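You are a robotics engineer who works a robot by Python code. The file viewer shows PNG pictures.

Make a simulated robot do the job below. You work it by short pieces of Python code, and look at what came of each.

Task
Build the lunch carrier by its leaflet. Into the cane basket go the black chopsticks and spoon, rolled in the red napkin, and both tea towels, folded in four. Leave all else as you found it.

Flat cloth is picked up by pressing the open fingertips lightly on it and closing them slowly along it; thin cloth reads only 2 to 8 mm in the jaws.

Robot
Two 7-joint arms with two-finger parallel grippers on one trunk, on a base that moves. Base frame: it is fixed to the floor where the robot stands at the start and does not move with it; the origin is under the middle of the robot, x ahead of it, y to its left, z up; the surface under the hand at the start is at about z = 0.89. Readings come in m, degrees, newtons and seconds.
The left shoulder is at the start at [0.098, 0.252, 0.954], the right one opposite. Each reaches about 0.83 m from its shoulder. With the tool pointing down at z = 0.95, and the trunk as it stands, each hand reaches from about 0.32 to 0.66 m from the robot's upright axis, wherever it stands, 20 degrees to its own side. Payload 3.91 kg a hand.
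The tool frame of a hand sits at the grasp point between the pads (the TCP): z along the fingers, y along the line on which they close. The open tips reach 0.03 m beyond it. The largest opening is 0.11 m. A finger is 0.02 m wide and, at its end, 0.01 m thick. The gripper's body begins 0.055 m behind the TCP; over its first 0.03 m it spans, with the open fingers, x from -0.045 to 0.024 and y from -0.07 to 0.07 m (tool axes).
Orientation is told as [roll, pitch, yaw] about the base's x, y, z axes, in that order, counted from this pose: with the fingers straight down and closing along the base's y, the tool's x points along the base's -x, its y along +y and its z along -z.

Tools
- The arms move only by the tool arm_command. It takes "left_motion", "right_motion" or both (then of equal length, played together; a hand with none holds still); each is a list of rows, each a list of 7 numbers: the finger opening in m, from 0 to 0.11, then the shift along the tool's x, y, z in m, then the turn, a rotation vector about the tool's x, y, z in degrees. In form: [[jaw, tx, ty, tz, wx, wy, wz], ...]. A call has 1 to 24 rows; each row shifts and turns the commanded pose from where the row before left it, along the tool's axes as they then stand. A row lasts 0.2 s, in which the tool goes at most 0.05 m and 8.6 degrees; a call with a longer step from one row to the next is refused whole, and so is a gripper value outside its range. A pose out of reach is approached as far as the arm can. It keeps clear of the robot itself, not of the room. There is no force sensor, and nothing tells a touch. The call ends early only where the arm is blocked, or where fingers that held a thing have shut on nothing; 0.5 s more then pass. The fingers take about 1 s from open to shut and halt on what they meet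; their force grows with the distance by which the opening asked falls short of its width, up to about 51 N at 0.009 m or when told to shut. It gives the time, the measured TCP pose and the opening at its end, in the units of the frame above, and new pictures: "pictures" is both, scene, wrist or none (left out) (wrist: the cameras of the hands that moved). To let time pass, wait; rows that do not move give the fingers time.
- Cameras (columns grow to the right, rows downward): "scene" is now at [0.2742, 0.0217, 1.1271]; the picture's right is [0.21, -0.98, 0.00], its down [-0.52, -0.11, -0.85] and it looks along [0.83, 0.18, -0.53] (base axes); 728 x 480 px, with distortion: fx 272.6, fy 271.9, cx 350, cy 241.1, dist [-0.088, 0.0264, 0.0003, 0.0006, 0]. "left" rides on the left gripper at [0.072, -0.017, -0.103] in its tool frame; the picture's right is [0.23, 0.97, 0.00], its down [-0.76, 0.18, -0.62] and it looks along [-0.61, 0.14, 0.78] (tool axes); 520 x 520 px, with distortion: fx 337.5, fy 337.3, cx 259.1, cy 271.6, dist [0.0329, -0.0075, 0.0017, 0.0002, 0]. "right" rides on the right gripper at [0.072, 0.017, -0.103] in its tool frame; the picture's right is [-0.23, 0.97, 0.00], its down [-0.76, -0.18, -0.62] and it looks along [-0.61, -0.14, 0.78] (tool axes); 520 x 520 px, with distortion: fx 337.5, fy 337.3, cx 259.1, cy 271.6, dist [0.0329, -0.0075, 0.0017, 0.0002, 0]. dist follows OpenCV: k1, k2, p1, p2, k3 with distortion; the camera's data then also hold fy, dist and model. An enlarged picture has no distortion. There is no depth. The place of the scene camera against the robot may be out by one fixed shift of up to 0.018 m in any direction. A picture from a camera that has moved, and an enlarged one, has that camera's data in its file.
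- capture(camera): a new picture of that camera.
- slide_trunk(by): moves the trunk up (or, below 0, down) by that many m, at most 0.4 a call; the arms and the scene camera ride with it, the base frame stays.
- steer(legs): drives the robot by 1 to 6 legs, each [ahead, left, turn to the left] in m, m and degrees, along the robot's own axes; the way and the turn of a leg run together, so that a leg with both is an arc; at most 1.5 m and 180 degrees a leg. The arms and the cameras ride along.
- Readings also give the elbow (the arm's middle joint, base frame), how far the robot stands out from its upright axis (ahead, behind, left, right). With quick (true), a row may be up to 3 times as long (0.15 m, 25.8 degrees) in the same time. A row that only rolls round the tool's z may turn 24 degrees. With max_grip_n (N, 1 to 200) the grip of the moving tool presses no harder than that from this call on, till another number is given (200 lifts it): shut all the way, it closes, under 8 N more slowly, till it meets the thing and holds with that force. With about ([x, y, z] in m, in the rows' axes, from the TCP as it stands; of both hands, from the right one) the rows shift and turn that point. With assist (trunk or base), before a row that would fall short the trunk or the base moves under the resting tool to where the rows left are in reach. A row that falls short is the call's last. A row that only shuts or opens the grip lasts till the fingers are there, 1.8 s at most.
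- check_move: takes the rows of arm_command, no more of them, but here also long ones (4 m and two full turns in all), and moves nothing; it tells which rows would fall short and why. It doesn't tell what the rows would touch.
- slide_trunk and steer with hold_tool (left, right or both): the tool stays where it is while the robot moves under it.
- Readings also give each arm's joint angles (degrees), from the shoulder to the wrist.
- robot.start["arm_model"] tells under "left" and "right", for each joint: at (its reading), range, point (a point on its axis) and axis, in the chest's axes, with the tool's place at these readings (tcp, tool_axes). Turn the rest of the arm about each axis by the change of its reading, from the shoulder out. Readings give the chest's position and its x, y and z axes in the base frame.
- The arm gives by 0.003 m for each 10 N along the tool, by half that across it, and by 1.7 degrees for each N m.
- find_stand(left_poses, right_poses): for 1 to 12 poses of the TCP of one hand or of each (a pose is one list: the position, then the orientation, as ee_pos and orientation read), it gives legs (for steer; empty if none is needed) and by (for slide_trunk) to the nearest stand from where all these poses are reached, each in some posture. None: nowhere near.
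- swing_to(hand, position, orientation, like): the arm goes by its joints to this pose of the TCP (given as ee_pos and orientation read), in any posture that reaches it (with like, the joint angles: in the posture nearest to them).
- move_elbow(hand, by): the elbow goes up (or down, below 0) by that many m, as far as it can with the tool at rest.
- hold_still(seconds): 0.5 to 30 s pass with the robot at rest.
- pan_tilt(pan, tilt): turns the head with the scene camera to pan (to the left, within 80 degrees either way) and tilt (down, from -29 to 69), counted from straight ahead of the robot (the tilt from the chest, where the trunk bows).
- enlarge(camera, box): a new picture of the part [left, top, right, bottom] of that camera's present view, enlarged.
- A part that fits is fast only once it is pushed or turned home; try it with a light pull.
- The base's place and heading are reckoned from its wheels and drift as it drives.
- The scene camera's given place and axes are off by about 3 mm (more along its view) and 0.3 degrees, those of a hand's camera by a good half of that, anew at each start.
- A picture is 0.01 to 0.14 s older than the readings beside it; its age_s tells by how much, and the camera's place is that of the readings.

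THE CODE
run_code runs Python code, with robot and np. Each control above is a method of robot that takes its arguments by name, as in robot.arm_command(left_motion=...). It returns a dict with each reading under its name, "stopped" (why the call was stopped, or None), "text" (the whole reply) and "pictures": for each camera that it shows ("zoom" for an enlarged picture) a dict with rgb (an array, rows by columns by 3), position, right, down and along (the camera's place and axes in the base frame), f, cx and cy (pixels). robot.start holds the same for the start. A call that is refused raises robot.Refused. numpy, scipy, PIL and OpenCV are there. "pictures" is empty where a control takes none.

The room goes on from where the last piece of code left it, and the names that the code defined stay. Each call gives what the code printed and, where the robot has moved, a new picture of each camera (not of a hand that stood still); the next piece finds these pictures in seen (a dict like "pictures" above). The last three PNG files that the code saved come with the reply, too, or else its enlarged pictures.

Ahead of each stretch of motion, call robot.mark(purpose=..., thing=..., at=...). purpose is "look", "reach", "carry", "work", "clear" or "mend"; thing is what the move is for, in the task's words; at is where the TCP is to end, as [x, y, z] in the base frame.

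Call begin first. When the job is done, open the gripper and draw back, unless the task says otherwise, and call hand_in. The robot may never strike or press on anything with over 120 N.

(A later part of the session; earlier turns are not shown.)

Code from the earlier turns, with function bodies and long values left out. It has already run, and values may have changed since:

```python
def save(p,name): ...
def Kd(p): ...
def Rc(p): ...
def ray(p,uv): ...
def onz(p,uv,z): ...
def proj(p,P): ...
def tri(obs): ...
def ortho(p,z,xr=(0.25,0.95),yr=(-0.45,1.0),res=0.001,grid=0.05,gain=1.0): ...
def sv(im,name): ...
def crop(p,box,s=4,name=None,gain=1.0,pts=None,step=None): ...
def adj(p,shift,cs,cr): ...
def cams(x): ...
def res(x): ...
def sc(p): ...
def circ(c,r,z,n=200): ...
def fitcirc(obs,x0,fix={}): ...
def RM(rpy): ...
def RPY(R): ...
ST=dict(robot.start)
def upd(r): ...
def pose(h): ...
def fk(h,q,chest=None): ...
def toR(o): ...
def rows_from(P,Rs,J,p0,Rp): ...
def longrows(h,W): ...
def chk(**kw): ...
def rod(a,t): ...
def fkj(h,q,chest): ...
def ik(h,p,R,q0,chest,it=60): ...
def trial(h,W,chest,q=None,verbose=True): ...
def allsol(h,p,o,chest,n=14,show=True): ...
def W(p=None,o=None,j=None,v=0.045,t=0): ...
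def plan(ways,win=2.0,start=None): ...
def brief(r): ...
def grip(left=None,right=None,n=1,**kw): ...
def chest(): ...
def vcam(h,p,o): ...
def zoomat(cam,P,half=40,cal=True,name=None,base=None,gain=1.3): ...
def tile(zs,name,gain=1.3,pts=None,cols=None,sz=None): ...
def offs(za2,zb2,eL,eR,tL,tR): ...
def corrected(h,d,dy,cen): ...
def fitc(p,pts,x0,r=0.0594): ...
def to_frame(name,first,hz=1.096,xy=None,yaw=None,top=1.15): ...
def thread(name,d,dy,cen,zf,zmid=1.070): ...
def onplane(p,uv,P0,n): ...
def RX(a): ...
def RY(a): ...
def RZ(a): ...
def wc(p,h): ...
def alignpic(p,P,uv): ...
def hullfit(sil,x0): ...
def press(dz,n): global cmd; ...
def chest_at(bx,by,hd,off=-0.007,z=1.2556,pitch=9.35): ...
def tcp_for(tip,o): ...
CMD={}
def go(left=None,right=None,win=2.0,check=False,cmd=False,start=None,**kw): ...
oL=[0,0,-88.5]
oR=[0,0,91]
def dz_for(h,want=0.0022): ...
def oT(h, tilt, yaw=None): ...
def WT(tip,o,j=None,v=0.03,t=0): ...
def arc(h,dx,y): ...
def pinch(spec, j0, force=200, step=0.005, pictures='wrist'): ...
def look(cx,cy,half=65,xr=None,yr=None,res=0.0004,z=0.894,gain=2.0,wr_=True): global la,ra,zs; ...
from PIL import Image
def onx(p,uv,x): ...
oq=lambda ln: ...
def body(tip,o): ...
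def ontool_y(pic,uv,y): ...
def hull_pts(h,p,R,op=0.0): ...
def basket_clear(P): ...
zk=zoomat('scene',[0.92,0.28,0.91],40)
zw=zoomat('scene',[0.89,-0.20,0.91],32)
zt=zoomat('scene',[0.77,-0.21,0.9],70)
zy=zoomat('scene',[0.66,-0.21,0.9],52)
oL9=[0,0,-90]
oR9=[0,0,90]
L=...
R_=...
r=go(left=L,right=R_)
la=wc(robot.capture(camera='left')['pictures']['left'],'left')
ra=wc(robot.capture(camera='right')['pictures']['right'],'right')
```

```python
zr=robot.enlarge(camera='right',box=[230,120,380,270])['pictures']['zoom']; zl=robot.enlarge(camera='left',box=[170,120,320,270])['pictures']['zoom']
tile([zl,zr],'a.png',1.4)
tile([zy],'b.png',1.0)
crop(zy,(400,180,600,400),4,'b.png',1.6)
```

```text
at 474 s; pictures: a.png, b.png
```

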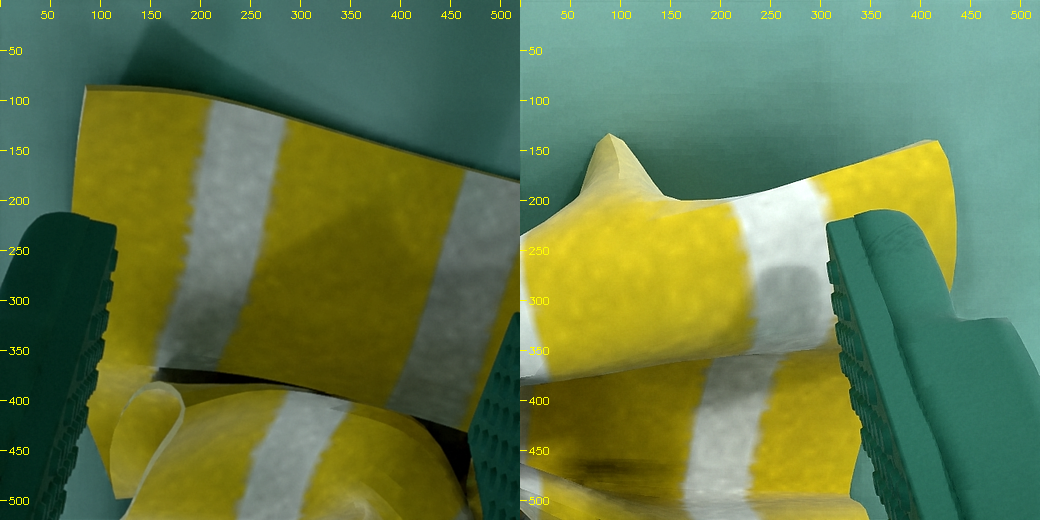

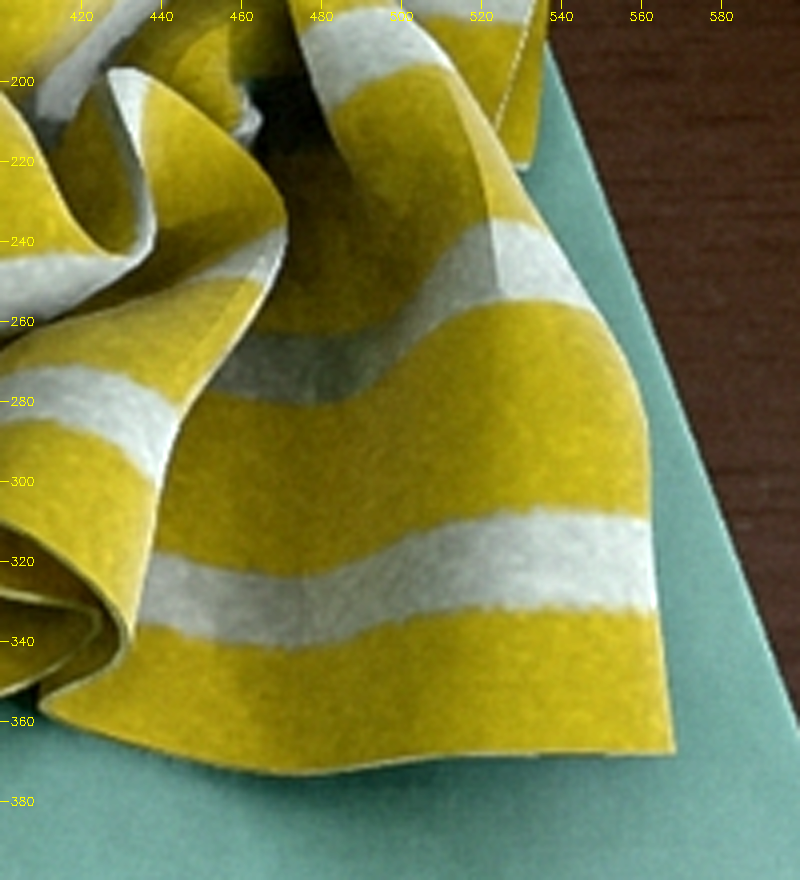

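```python
zrw=wc(zr,'right')
def shifted(p,d): q=dict(p); q['position']=np.array(p['position'])+d; return q
zys=shifted(zy,np.array([0.009,0.004,0.004]))
for b in ((418,140),(433,190),(436,240),(430,290)): print(b,tri([(zys,(568,367)),(zrw,b)]))
for b in ((300,180),(308,260),(318,350)): print('stripe near side',b,tri([(zys,(563,333)),(zrw,b)]))
print('point',onz(zrw,(90,135),0.897),'corner',onz(zrw,(418,140),0.897),onz(zrw,(418,140),0.905))
zlw=wc(zl,'left'); print('left corner',tri([(zy,(168,375)),(zlw,(86,88))]))
ra=robot.capture(camera='right')['pictures']['right']; crop(ra,(130,130,380,330),4,'a.png',1.3);
```

```text
(418, 140) (array([ 0.5862, -0.2932,  0.9144]), [0.0014, 0.0014])
(433, 190) (array([ 0.5844, -0.2894,  0.9199]), [0.0003, 0.0003])
(436, 240) (array([ 0.5837, -0.286 ,  0.9244]), [0.0024, 0.0024])
(430, 290) (array([ 0.5836, -0.2828,  0.9285]), [0.0049, 0.0049])
stripe near side (300, 180) (array([ 0.6026, -0.2933,  0.9191]), [0.0014, 0.0014])
stripe near side (308, 260) (array([ 0.6008, -0.2878,  0.9268]), [0.0019, 0.0019])
stripe near side (318, 350) (array([ 0.5988, -0.2818,  0.9358]), [0.0055, 0.0055])
point [ 0.6292 -0.2985  0.897 ] corner [ 0.5821 -0.2868  0.897 ] [ 0.5835 -0.2902  0.905 ]
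left corner (array([ 0.5796, -0.1052,  0.8989]), [0.0022, 0.0022])
at 474 s; pictures: a.png
```

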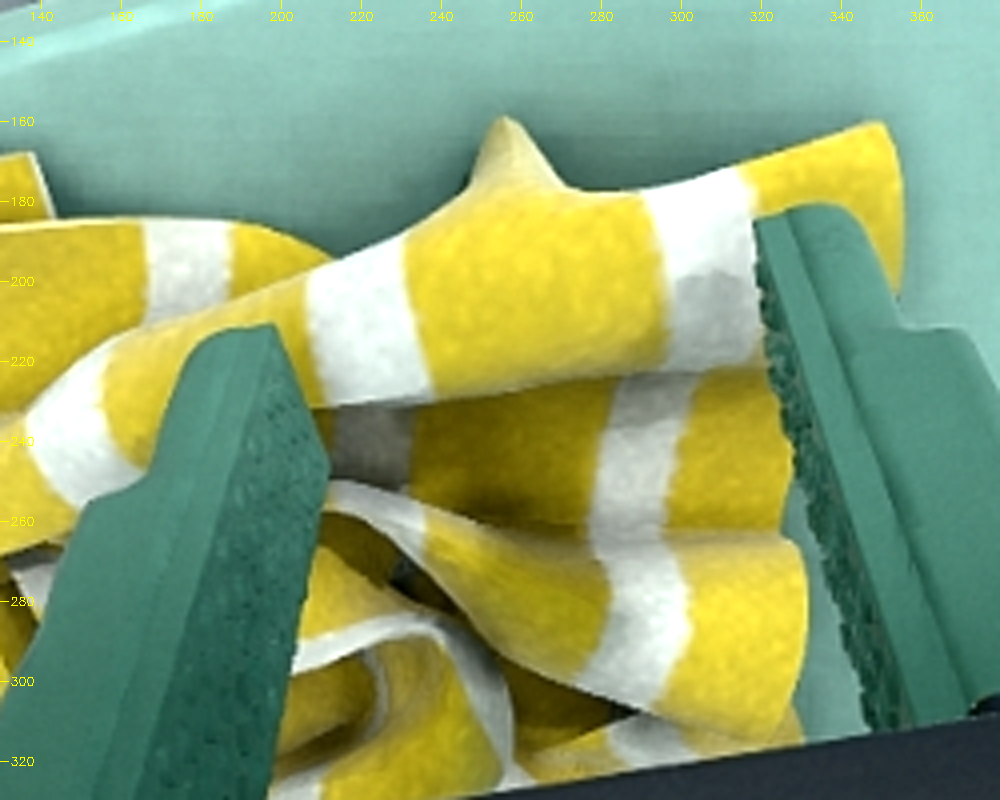

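```python
robot.mark(purpose='reach',thing='yellow tea towel',at=[0.615,-0.122,0.9195])
r=go(left=[W([0.615,-0.122,0.935],oL9,0.05,v=0.018),W([0.615,-0.122,0.9195],oL9,0.05,v=0.008)],right=[W([0.615,-0.286,0.995],oR9,0.05),W([0.60,-0.286,1.02],oR9,0.05)])
r=pinch({'left':([0,0,0],dz_for('left',0.0024))},0.05)
zl=robot.enlarge(camera='left',box=[160,110,360,310])['pictures']['zoom']; tile([zl],'a.png',1.5)
```

```text
t 475.6 stopped None
 left [0.6144, -0.1223, 0.9215] [0.2, 0.2, -89.9] gap 0.0496 q [93, -9, -108, 62, 92, -72, -19]
 right [0.5999, -0.2861, 1.0206] [0.2, -0.3, 90.0] gap 0.0504 q [108, 50, -109, 106, 92, -77, -34] left joints allow a turn about the tool's z of: [150.0, -190.0] right joints allow a turn about the tool's z of: [200.0, -130.0]
  lag left [-0.0006 -0.0003  0.002 ]
  lag right [-0.0001 -0.0001  0.0006]
t 489.2 stopped None
 left [0.6148, -0.1221, 0.9214] [0.1, 0.1, -90.0] gap 0.0022 q [93, -9, -110, 62, 94, -71, -19]
 right [0.6, -0.286, 1.021] [0.1, -0.3, 90.0] gap 0.0504 q [108, 50, -109, 107, 92, -77, -34] left joints allow a turn about the tool's z of: [150.0, -190.0]
  lag left [-0.0002 -0.0001  0.0023]
at 489 s; pictures: scene, right, left, a.png
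```

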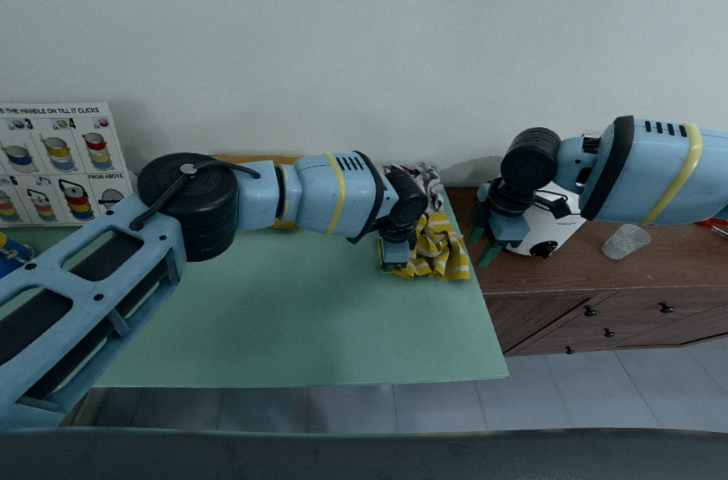

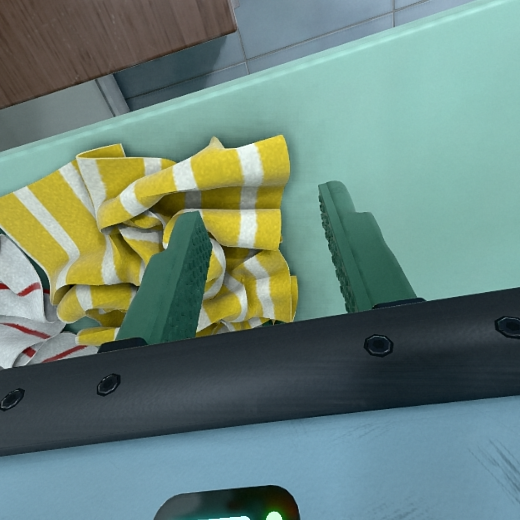

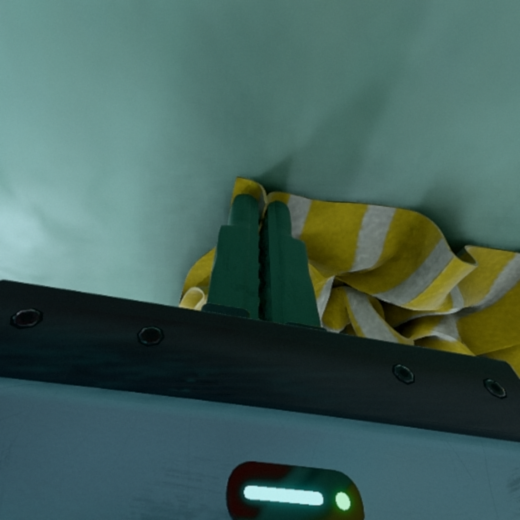

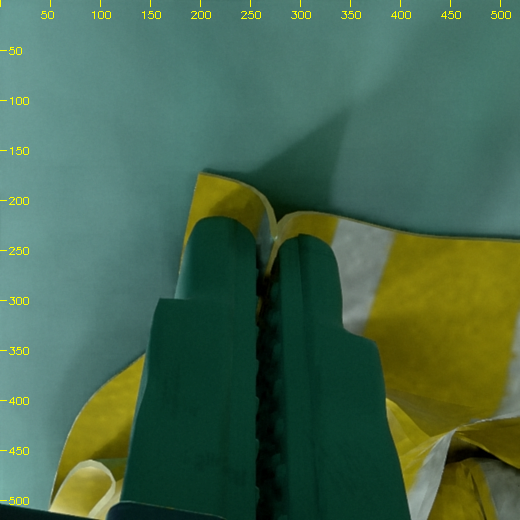

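```python
robot.mark(purpose='work',thing='yellow tea towel',at=[0.50,0.20,0.94])
r=go(left=[W([0.608,-0.11,0.938],oL9,0,v=0.015),W([0.55,0.03,0.945],oL9,0,v=0.03),W([0.50,0.20,0.94],oL9,0,v=0.03)],cmd=True)
zy=zoomat('scene',[0.60,-0.04,0.9],100); tile([zy],'a.png',1.6)
sv(ortho(zy,0.895,xr=(0.42,0.83),yr=(-0.34,0.26),res=0.0006,grid=0.02,gain=1.6),'o2.png')
```

```text
t 492.6 stopped None
 left [0.5006, 0.2005, 0.9417] [-0.1, 0.1, -90.0] gap 0.0022 q [107, 50, -123, 124, 78, -65, -15]
 right [0.6004, -0.2862, 1.0205] [0.1, -0.3, 90.0] gap 0.0504 q [108, 50, -109, 106, 92, -77, -34] left joints allow a turn about the tool's z of: [160.0, -190.0]
  lag left [0.0006 0.0005 0.0017]
at 493 s; pictures: scene, left, a.png, o2.png
```

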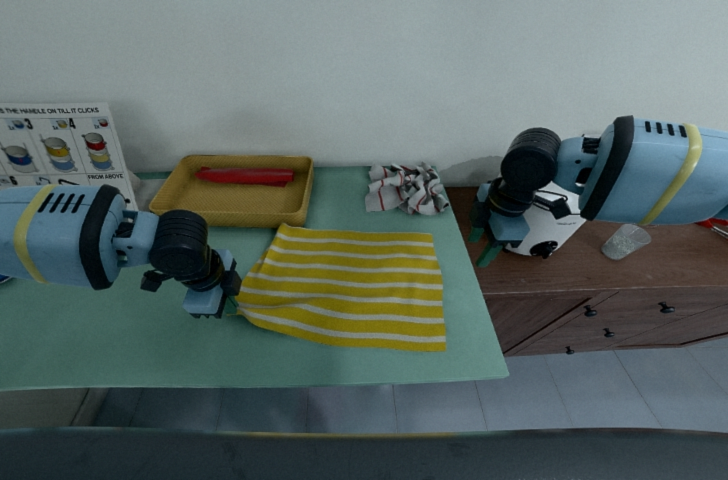

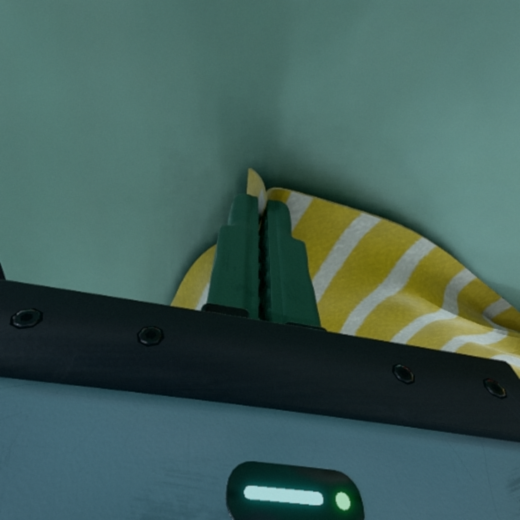

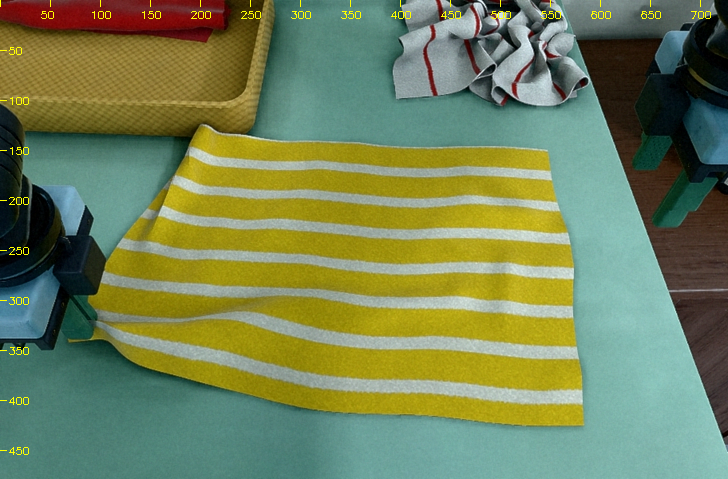

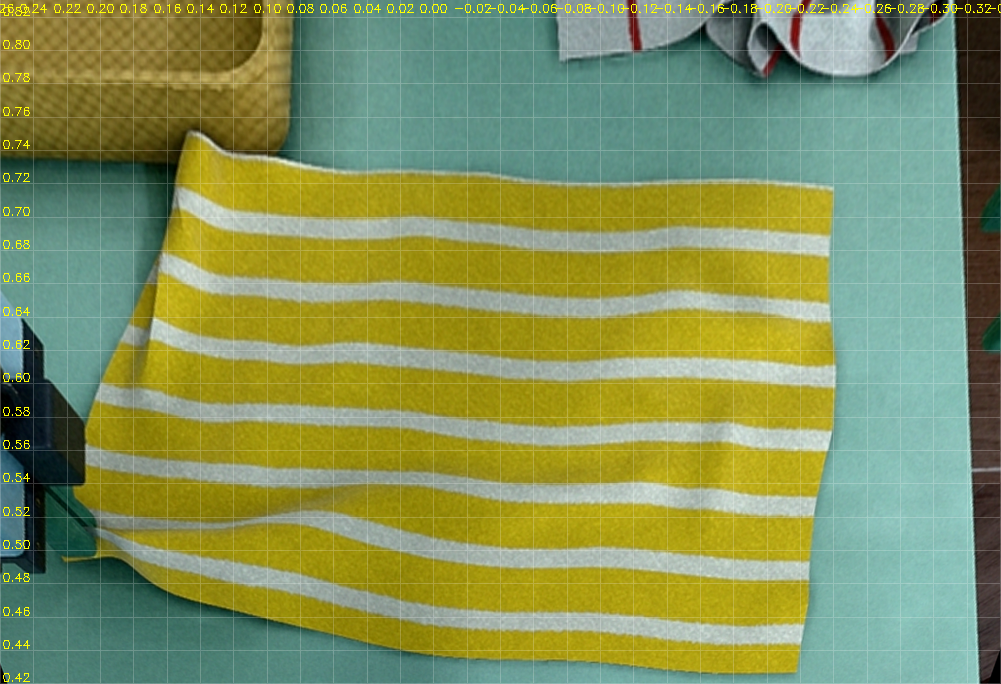

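```python
robot.mark(purpose='clear',thing='yellow tea towel',at=[0.55,0.16,1.02])
L=[W([0.48,0.208,0.93],oL9,0,v=0.012),W([0.472,0.21,0.9205],oL9,0,v=0.008),W([0.468,0.21,0.9205],oL9,0.018,t=0.4),W([0.46,0.21,0.9205],oL9,0.04,t=0.6),W([0.465,0.215,0.97],oL9,0.045,v=0.025),W([0.55,0.24,1.03],[0,0,-100],0.05,v=0.04)]
r=go(left=L,cmd=True)
zy=zoomat('scene',[0.58,-0.01,0.9],100)
sv(ortho(zy,0.893,xr=(0.40,0.78),yr=(-0.28,0.28),res=0.0005,grid=0.02,gain=1.6),'o2.png')
```

```text
t 495.4 stopped None
 left [0.551, 0.2406, 1.0317] [-0.2, 0.0, -99.8] gap 0.0493 q [118, 55, -119, 117, 94, -73, -41]
 right [0.6003, -0.286, 1.0203] [0.1, -0.3, 90.1] gap 0.0504 q [108, 50, -109, 106, 92, -77, -34] left joints allow a turn about the tool's z of: [130.0, -210.0]
  lag left [0.001  0.0006 0.0017]
at 495 s; pictures: scene, left, o2.png
```

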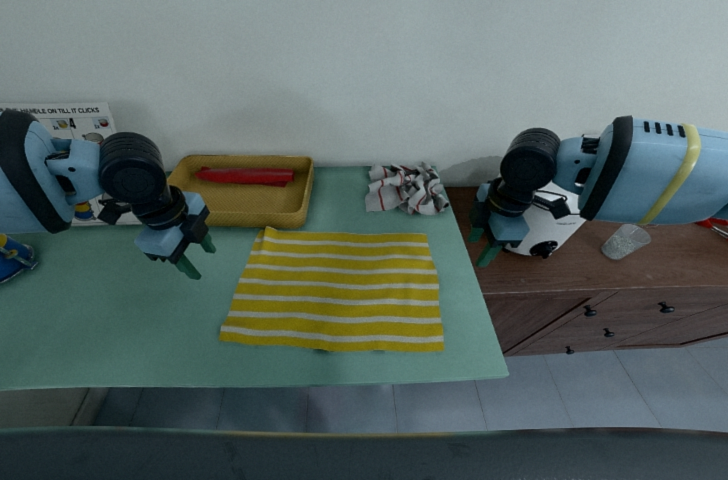

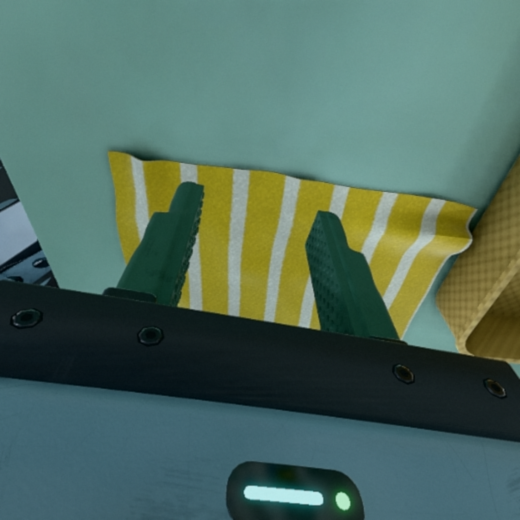

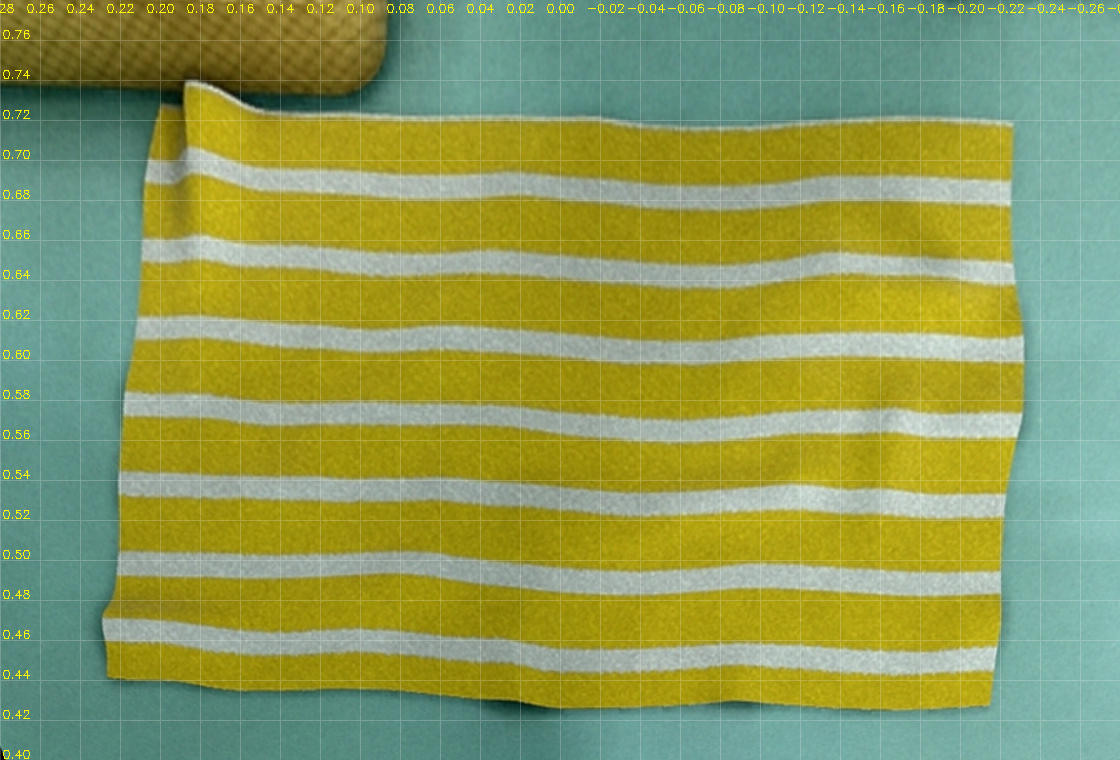

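```python
oFar=[0,0,-182]; oNear=[0,0,-2]
c=chest()
trial('left',[([0.62,0.12,1.02],[0,0,-140]),([0.702,-0.01,0.92],oFar),([0.68,-0.11,1.16],oFar),([0.68,0.12,0.93],oFar)],c)
trial('right',[([0.53,-0.15,1.01],[0,0,45]),([0.45,0.01,0.925],oNear),([0.43,-0.10,1.16],oNear),([0.43,0.13,0.93],oNear)],c)
L=[W([0.63,0.13,1.02],[0,0,-142],0.05),W([0.697,0.0,0.985],oFar,0.05),W([0.702,-0.01,0.955],oFar,0.05,v=0.02)]
R_=[W([0.52,-0.15,1.02],[0,0,45],0.05),W([0.452,-0.005,0.99],oNear,0.05),W([0.45,0.01,0.96],oNear,0.05,v=0.02)]
go(left=L,right=R_,check=True);
```

```text
[0.62, 0.12, 1.02] [0, 0, -140] err 0.000 marg 38 j6 [ 105.   33. -105.   98.   93.  -77.  -76.] elbow [0.46 0.38 1.28]
   [0.702, -0.01, 0.92] [0, 0, -182] err 0.000 marg 26 j2 [  88.    3.  -99.   54.   87.  -76. -130.] elbow [0.5  0.21 1.19]
   [0.68, -0.11, 1.16] [0, 0, -182] err 0.000 marg 11 j2 [ 112.  -12.  -96.   44.  105.  -93. -127.] elbow [0.48 0.12 1.32]
   [0.68, 0.12, 0.93] [0, 0, -182] err 0.000 marg 41 j6 [  92.   25. -102.   77.   87.  -74. -129.] elbow [0.48 0.34 1.21]
   [0.53, -0.15, 1.01] [0, 0, 45] err 0.000 marg 27 j4 [ 104.   34. -105.  117.   88.  -77.   38.] elbow [ 0.46 -0.44  1.27]
   [0.45, 0.01, 0.925] [0, 0, -2] err 0.000 marg 29 j2 [  88.    6. -105.  107.   75.  -78.  107.] elbow [ 0.5  -0.29  1.18]
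   [0.43, -0.1, 1.16] [0, 0, -2] err 0.000 marg 15 j4 [122.  27. -93. 129. 111. -83. 102.] elbow [ 0.46 -0.41  1.37]
   [0.43, 0.13, 0.93] [0, 0, -2] err 0.000 marg 9 j2 [  85.  -14. -101.   87.   76.  -82.  106.] elbow [ 0.47 -0.17  1.17]
16 rows; every row is in reach
at 495 s; pictures: scene
```

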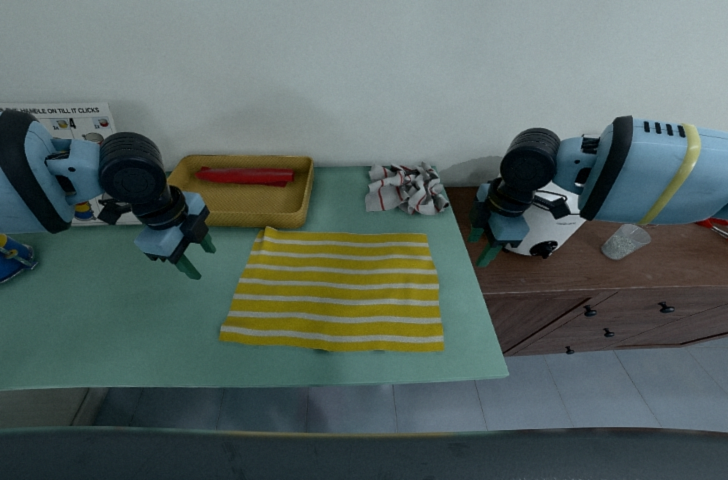

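```python
robot.mark(purpose='reach',thing='yellow tea towel',at=[0.45,0.01,0.9232])
r=go(left=L+[W([0.702,-0.01,0.9193],oFar,0.05,v=0.01)],right=R_+[W([0.45,0.01,0.9234],oNear,0.05,v=0.01)])
zl=robot.enlarge(camera='left',box=[140,110,380,350])['pictures']['zoom']; zr=robot.enlarge(camera='right',box=[140,110,380,350])['pictures']['zoom']; tile([zl,zr],'b.png',1.5)
ok=(not r['stopped']) and all(0.0005<pose(h)[0][2]-CMD[h][0][2]<0.006 for h in ('left','right'))
print(ok)
if ok:
    robot.mark(purpose='work',thing='yellow tea towel',at=[0.439,0.01,0.9232])
    r=pinch({'left':([-0.011,0,0],dz_for('left',0.0024)),'right':([-0.011,0,0],dz_for('right',0.0024))},0.05)
    zl=robot.enlarge(camera='left',box=[140,110,380,350])['pictures']['zoom']; zr=robot.enlarge(camera='right',box=[140,110,380,350])['pictures']['zoom']; tile([zl,zr],'a.png',1.5)
```

```text
t 499.4 stopped None
 left [0.7002, -0.0114, 0.9214] [-0.3, 0.3, 177.5] gap 0.0493 q [93, 2, -109, 55, 96, -71, -130]
 right [0.4502, 0.0105, 0.9263] [-0.1, 0.2, -1.9] gap 0.0503 q [95, 4, -110, 107, 80, -72, 108] left joints allow a turn about the tool's z of: [40.0, -310.0] right joints allow a turn about the tool's z of: [80.0, -280.0]
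  lag left [-0.0018 -0.0014  0.0021]
  lag right [0.0002 0.0005 0.0029]
True
t 507.9 stopped None
 left [0.6902, -0.0111, 0.9213] [-0.2, 0.4, 177.8] gap 0.0022 q [95, 3, -111, 59, 97, -69, -126]
 right [0.4401, 0.011, 0.9257] [0.1, -0.2, -2.2] gap 0.0022 q [96, 3, -111, 109, 79, -71, 111] left joints allow a turn about the tool's z of: [40.0, -300.0] right joints allow a turn about the tool's z of: [60.0, -280.0]
  lag left [-0.0008 -0.0011  0.0023]
  lag right [0.0011 0.001  0.0018]
at 508 s; pictures: scene, right, left, b.png, a.png
```

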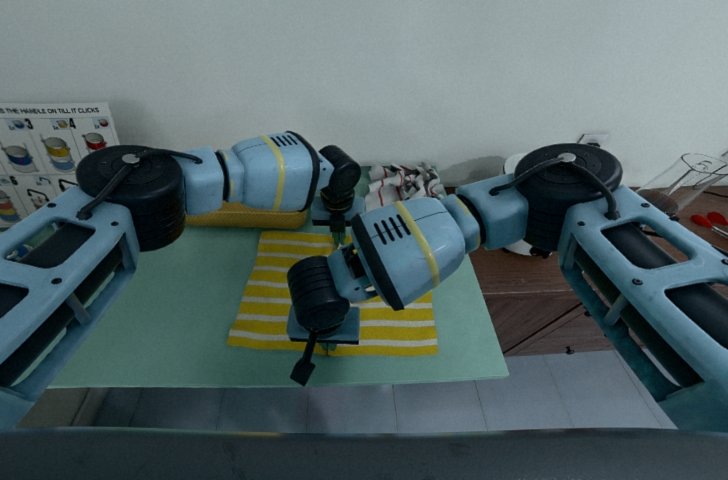

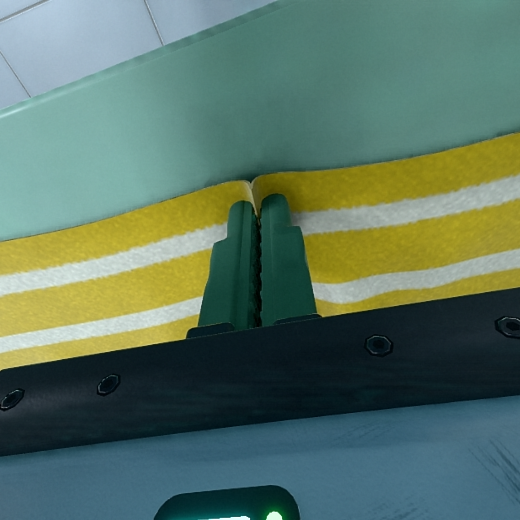

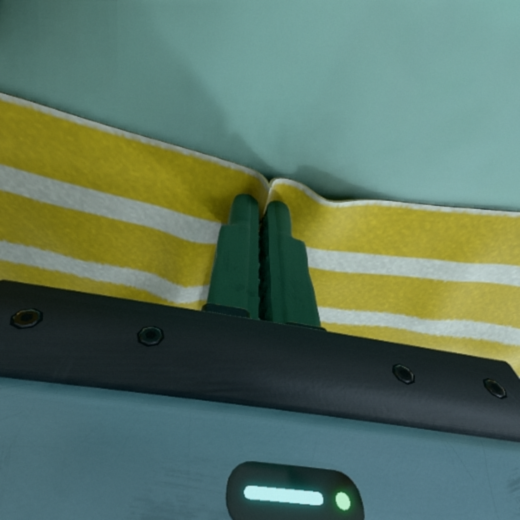

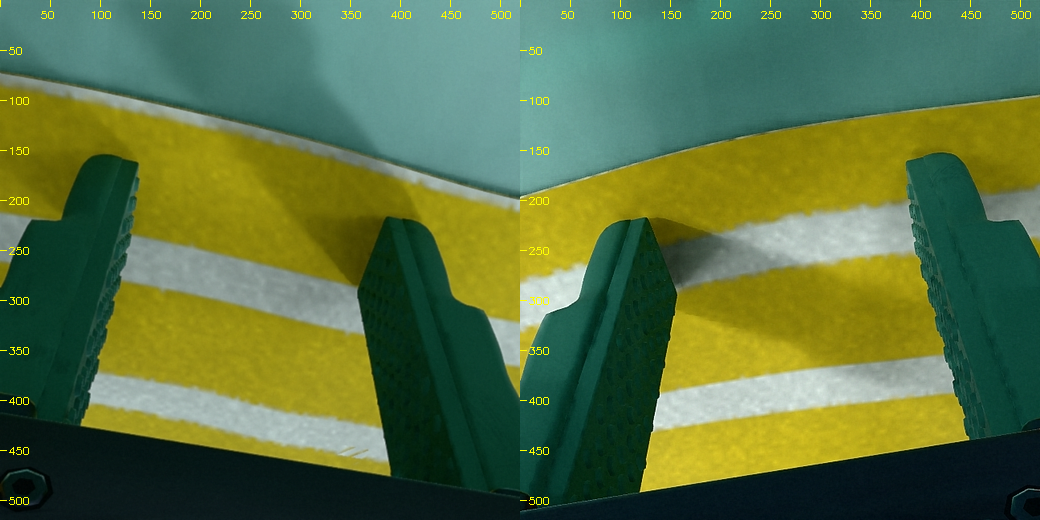

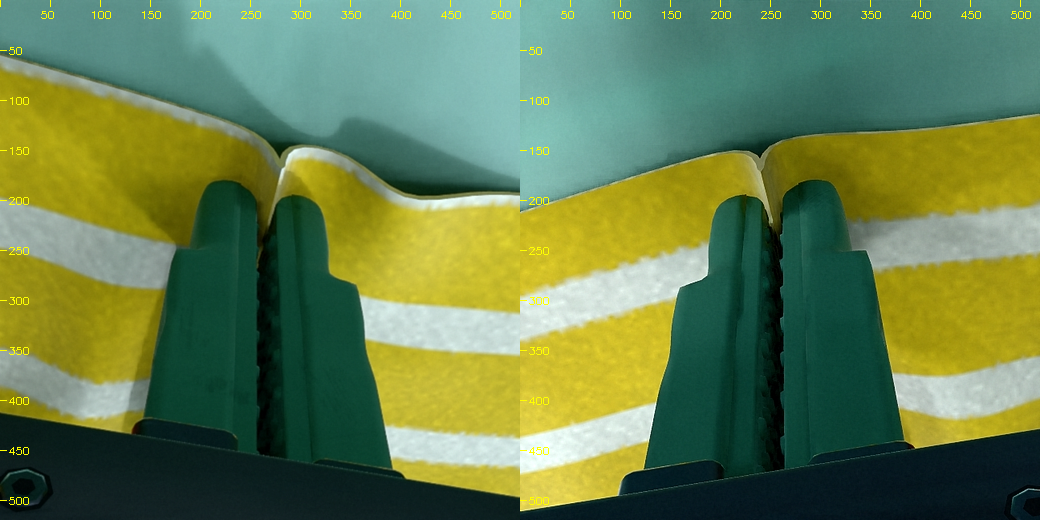

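```python
oFar=[0,0,-180]; oNear=[0,0,0]
L=[W([0.69,-0.015,0.96],oFar,0,v=0.02),W([0.685,-0.06,1.07],oFar,0,v=0.035),W([0.68,-0.10,1.15],oFar,0,v=0.025)]
R_=[W([0.44,0.003,0.964],oNear,0,v=0.02),W([0.436,-0.047,1.074],oNear,0,v=0.035),W([0.431,-0.091,1.154],oNear,0,v=0.025)]
robot.mark(purpose='work',thing='yellow tea towel',at=[0.431,-0.091,1.154])
r=go(left=L,right=R_,cmd=True)
zl=robot.enlarge(camera='left',box=[140,40,380,280])['pictures']['zoom']; zr=robot.enlarge(camera='right',box=[140,40,380,280])['pictures']['zoom']; tile([zl,zr],'a.png',1.5)
zy=zoomat('scene',[0.55,-0.1,0.97],95); tile([zy],'b.png',1.6)
```

```text
t 510.7 stopped None
 left [0.6768, -0.101, 1.1498] [-0.3, 0.3, 179.8] gap 0.0022 q [114, -9, -100, 49, 109, -90, -123]
 right [0.4313, -0.0894, 1.155] [-0.2, 0.2, 0.0] gap 0.0022 q [118, 25, -89, 127, 109, -87, 102] left joints allow a turn about the tool's z of: [50.0, -290.0] right joints allow a turn about the tool's z of: [100.0, -280.0]
  lag left [-0.0032 -0.001  -0.0002]
  lag right [0.0003 0.0016 0.001 ]
at 511 s; pictures: scene, right, left, a.png, b.png
```

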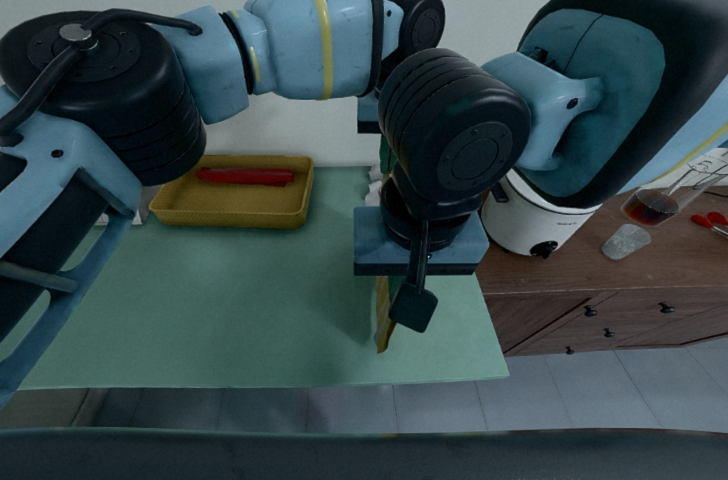

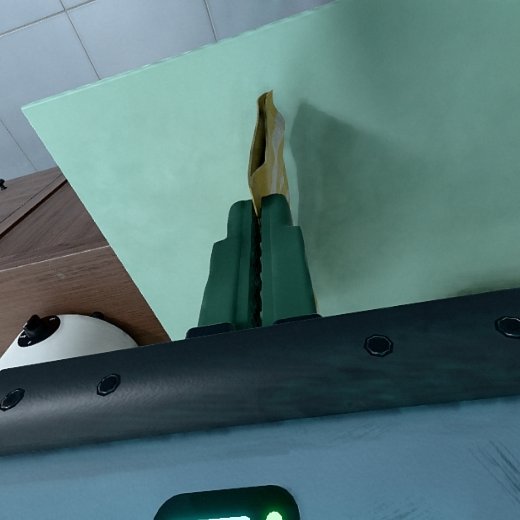

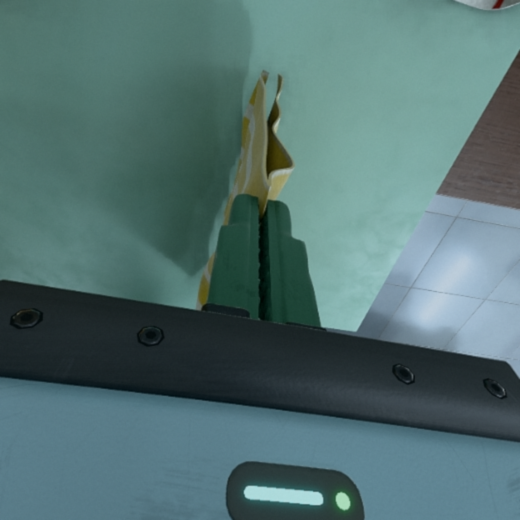

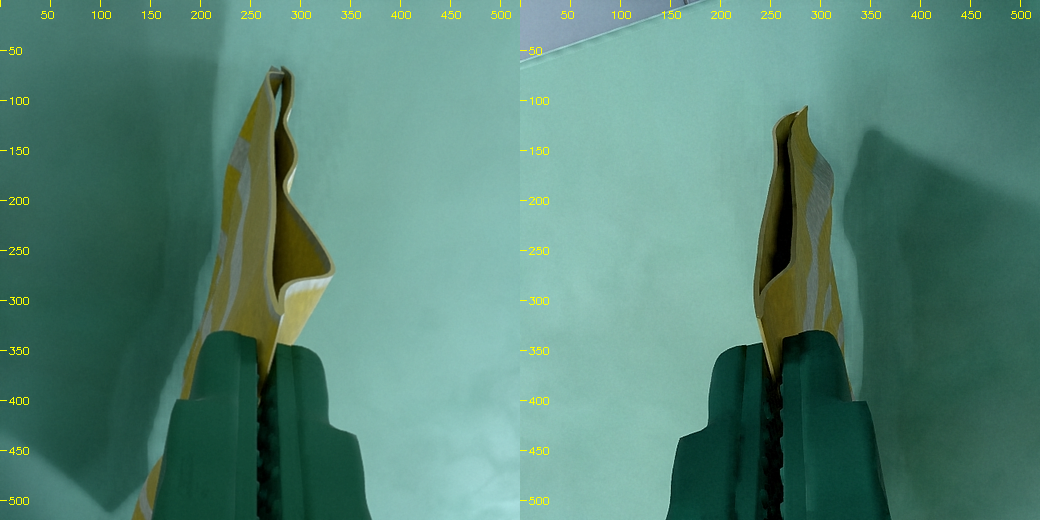

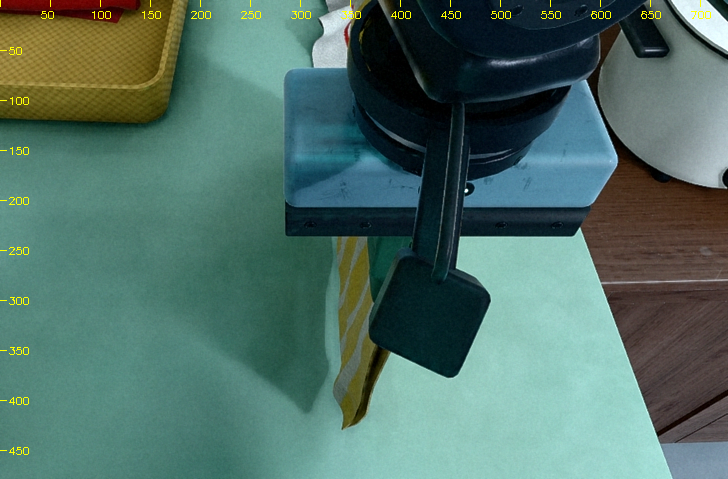

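```python
PP=[(-0.09,0.205,0.02),(-0.055,0.16,0.025),(0.0,0.105,0.03),(0.06,0.05,0.03),(0.105,0.018,0.022),(0.125,0.007,0.012)]
L=[WT([0.68,y-0.004,0.891+h],oFar,0,v=v) for y,h,v in PP]
R_=[WT([0.432,y+0.005,0.895+h],oNear,0,v=v) for y,h,v in PP]
L+=[WT([0.68,0.123,0.898],oFar,0.02,t=0.6),WT([0.68,0.14,0.905],oFar,0.024,v=0.012),WT([0.675,0.15,0.95],oFar,0.04,v=0.025),W([0.64,0.20,1.02],[0,0,-140],0.05,v=0.04)]
R_+=[WT([0.432,0.132,0.902],oNear,0.02,t=0.6),WT([0.432,0.149,0.909],oNear,0.024,v=0.012),WT([0.435,0.14,0.954],oNear,0.04,v=0.025),W([0.47,-0.02,1.03],[0,0,40],0.05,v=0.04)]
robot.mark(purpose='work',thing='yellow tea towel',at=[0.432,0.13,0.932])
r=go(left=L[:6],right=R_[:6],cmd=True)
robot.mark(purpose='clear',thing='yellow tea towel',at=[0.55,-0.14,1.03])
L+=[W([0.58,0.20,1.03],[0,0,-95],0.05)]; R_+=[W([0.55,-0.14,1.03],[0,0,85],0.05)]
r=go(left=L[6:],right=R_[6:],cmd=True)
zy=zoomat('scene',[0.56,0.02,0.9],80); tile([zy],'b.png',1.6)
sv(ortho(zy,0.895,xr=(0.39,0.74),yr=(-0.14,0.20),res=0.0004,grid=0.02,gain=1.6),'o2.png')
```

```text
t 514.9 stopped None
 left [0.6789, 0.1203, 0.9284] [-0.1, 0.1, 179.6] gap 0.0022 q [98, 24, -113, 78, 94, -67, -127]
 right [0.4327, 0.13, 0.9324] [-0.3, 0.2, -0.2] gap 0.0022 q [93, -16, -108, 86, 86, -74, 105] left joints allow a turn about the tool's z of: [40.0, -300.0] right joints allow a turn about the tool's z of: [70.0, -270.0]
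  lag left [-0.0011 -0.0007  0.0004]
  lag right [0.0007 0.     0.0004]
t 518.7 stopped None
 left [0.5798, 0.1996, 1.0306] [0.2, 0.3, -95.4] gap 0.0492 q [115, 46, -116, 111, 95, -73, -34]
 right [0.5503, -0.1399, 1.0302] [0.1, 0.2, 85.1] gap 0.0493 q [104, 32, -101, 112, 90, -80, -5] left joints allow a turn about the tool's z of: [130.0, -210.0] right joints allow a turn about the tool's z of: [170.0, -160.0]
  lag left [-0.0002 -0.0004  0.0006]
  lag right [0.0003 0.0001 0.0002]
at 519 s; pictures: scene, right, left, b.png, o2.png
```

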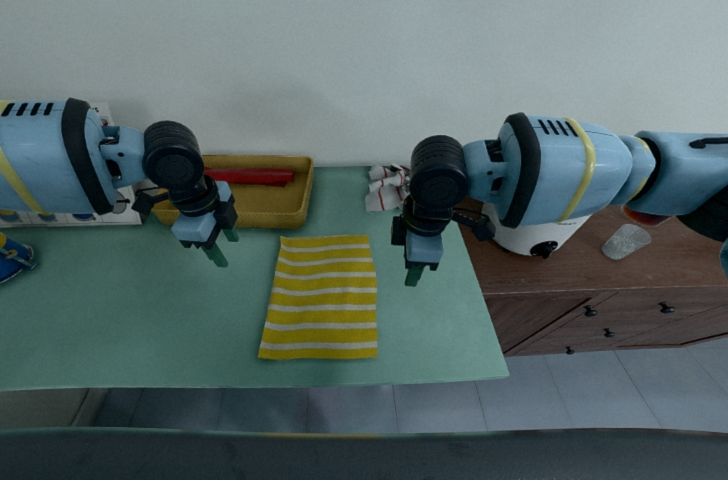

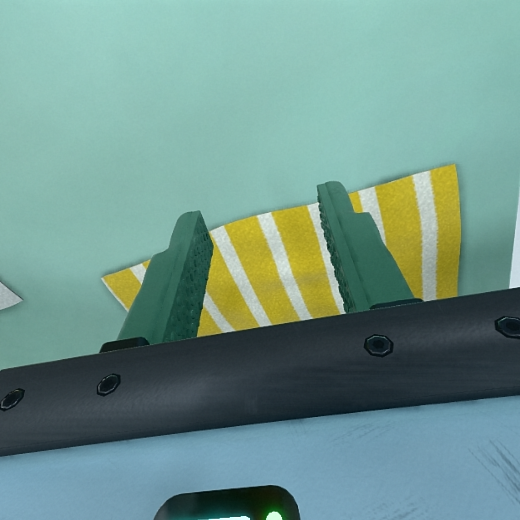

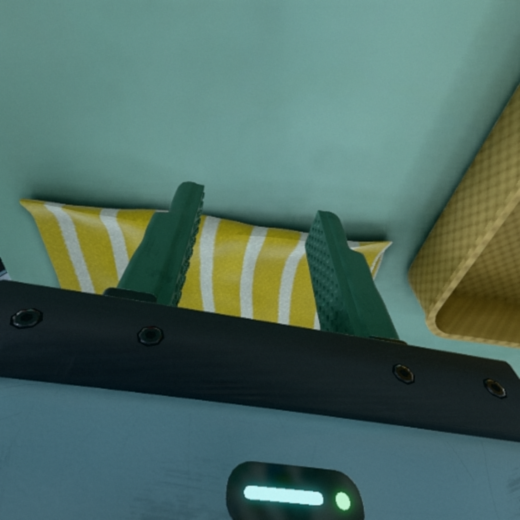

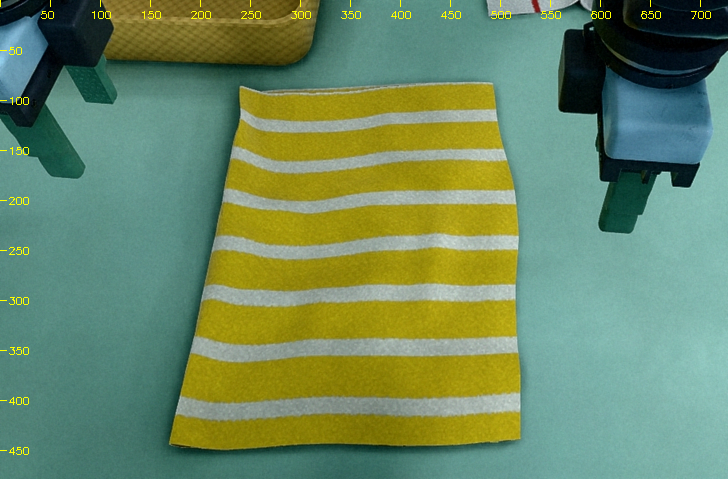

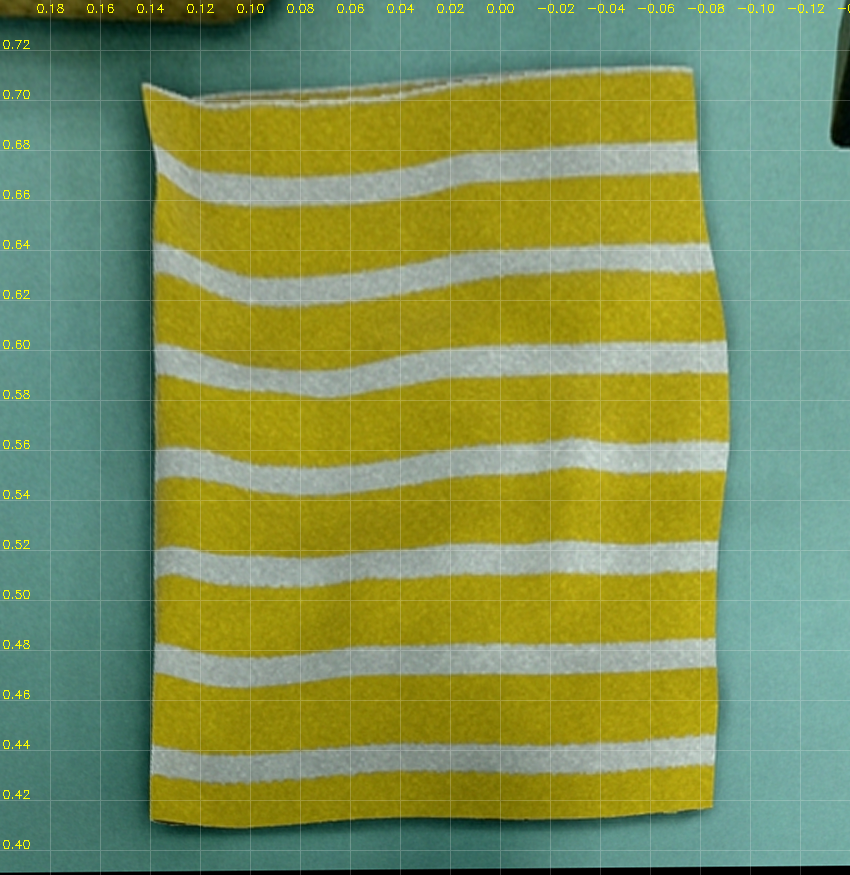

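```python
import inspect
print(pose('left'),pose('right'))
```

```text
(array([0.5798, 0.1996, 1.0306]), array([[ 0.0941,  0.9956,  0.004 ],
       [ 0.9955, -0.0941,  0.0049],
       [ 0.0052,  0.0035, -1.    ]])) (array([ 0.5503, -0.1399,  1.0302]), array([[-0.0854, -0.9963, -0.002 ],
       [-0.9963,  0.0854, -0.0033],
       [ 0.0035,  0.0017, -1.    ]]))
at 519 s; pictures: none, as the robot has not moved
```

```python
r=robot.capture(camera='scene'); S=sc(r['pictures']['scene'])
Image.fromarray(r['pictures']['scene']['rgb']).save('a_scene.png')
Image.fromarray(ortho(S,0.892,xr=(0.35,1.02),yr=(-0.35,0.55),res=0.0008)).save('a_ortho.png')
print({k:v for k,v in ST.items() if 'base' in k or 'chest' in k or 'joint' in k})
```

```text
{'left_joint angles': [115.1, 46.3, -115.9, 111.4, 94.9, -73.0, -33.7], 'right_joint angles': [104.0, 31.7, -101.3, 112.3, 90.5, -80.5, -4.7], 'chest position': [0.1509, -0.0321, 1.2559], 'chest axes': [[0.9871, 0.0041, -0.1601], [-0.0041, 1.0, 0.0], [0.1601, 0.0007, 0.9871]], "right joints allow a turn about the tool's z of": [170.0, -160.0], "left joints allow a turn about the tool's z of": [130.0, -210.0]}
at 519 s; pictures: a_scene.png, a_ortho.png
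```

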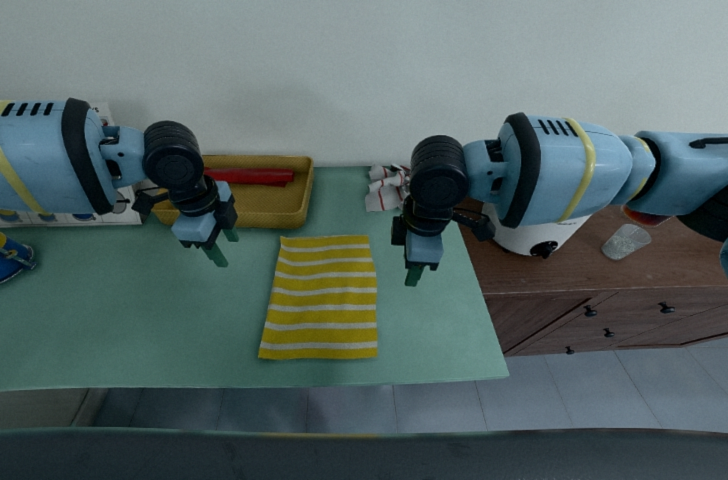

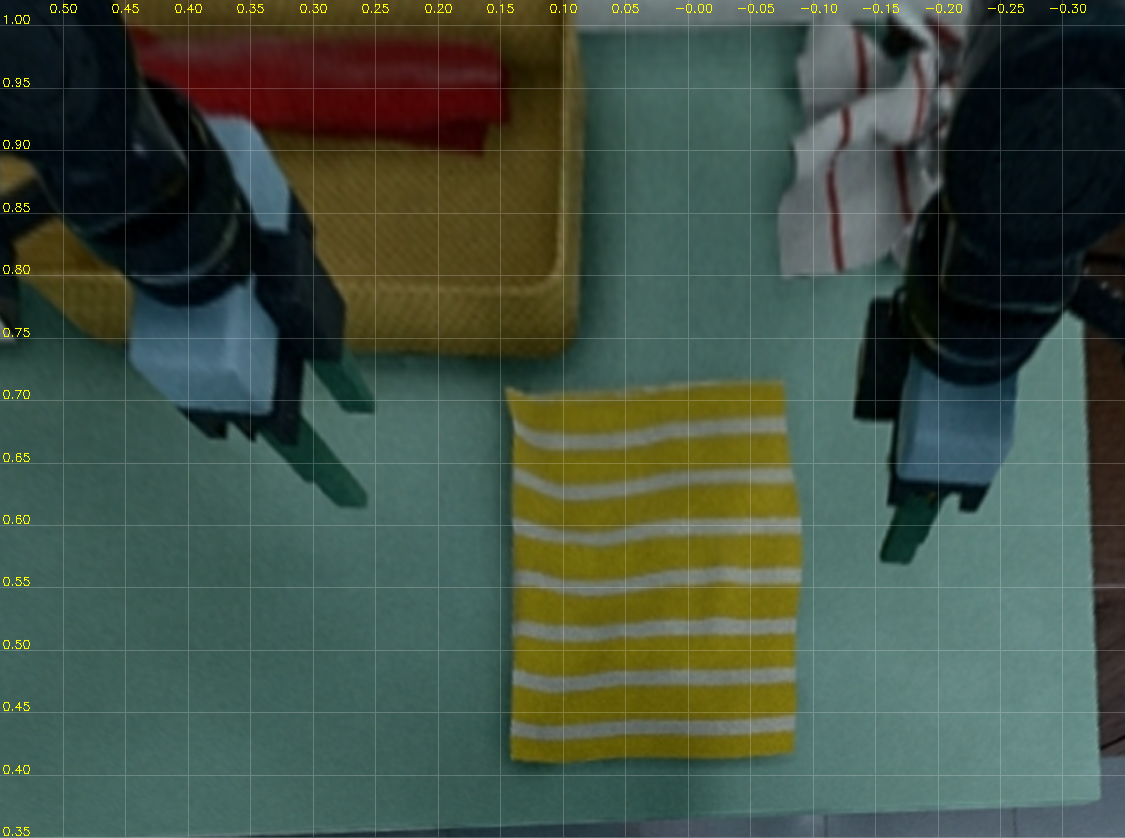

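```python
CMD['left']=pose('left'); CMD['right']=pose('right')
oL2=[0,0,-87.5]; oR2=[0,0,92.5]
robot.mark(purpose='reach',thing='yellow tea towel',at=[0.554,0.114,0.921])
r=go(left=[W([0.556,0.120,0.965],oL2,0.055,0.04),W([0.554,0.114,0.935],oL2,0.055,0.02),W([0.554,0.114,0.9205],oL2,0.055,0.008)],
     right=[W([0.568,-0.063,0.968],oR2,0.055,0.04),W([0.570,-0.057,0.939],oR2,0.055,0.02),W([0.570,-0.057,0.9248],oR2,0.055,0.008)],pictures='both')
```

```text
t 520.4 stopped None
 left [0.5538, 0.1135, 0.9215] [0.0, 0.0, -87.6] gap 0.0552 q [103, 31, -120, 108, 84, -63, -10]
 right [0.5703, -0.0564, 0.9275] [0.0, 0.0, 92.2] gap 0.0552 q [94, 15, -107, 94, 83, -73, -10] left joints allow a turn about the tool's z of: [160.0, -180.0] right joints allow a turn about the tool's z of: [180.0, -160.0]
  lag left [-0.0002 -0.0005  0.001 ]
  lag right [0.0003 0.0006 0.0027]
at 521 s; pictures: scene, right, left
```

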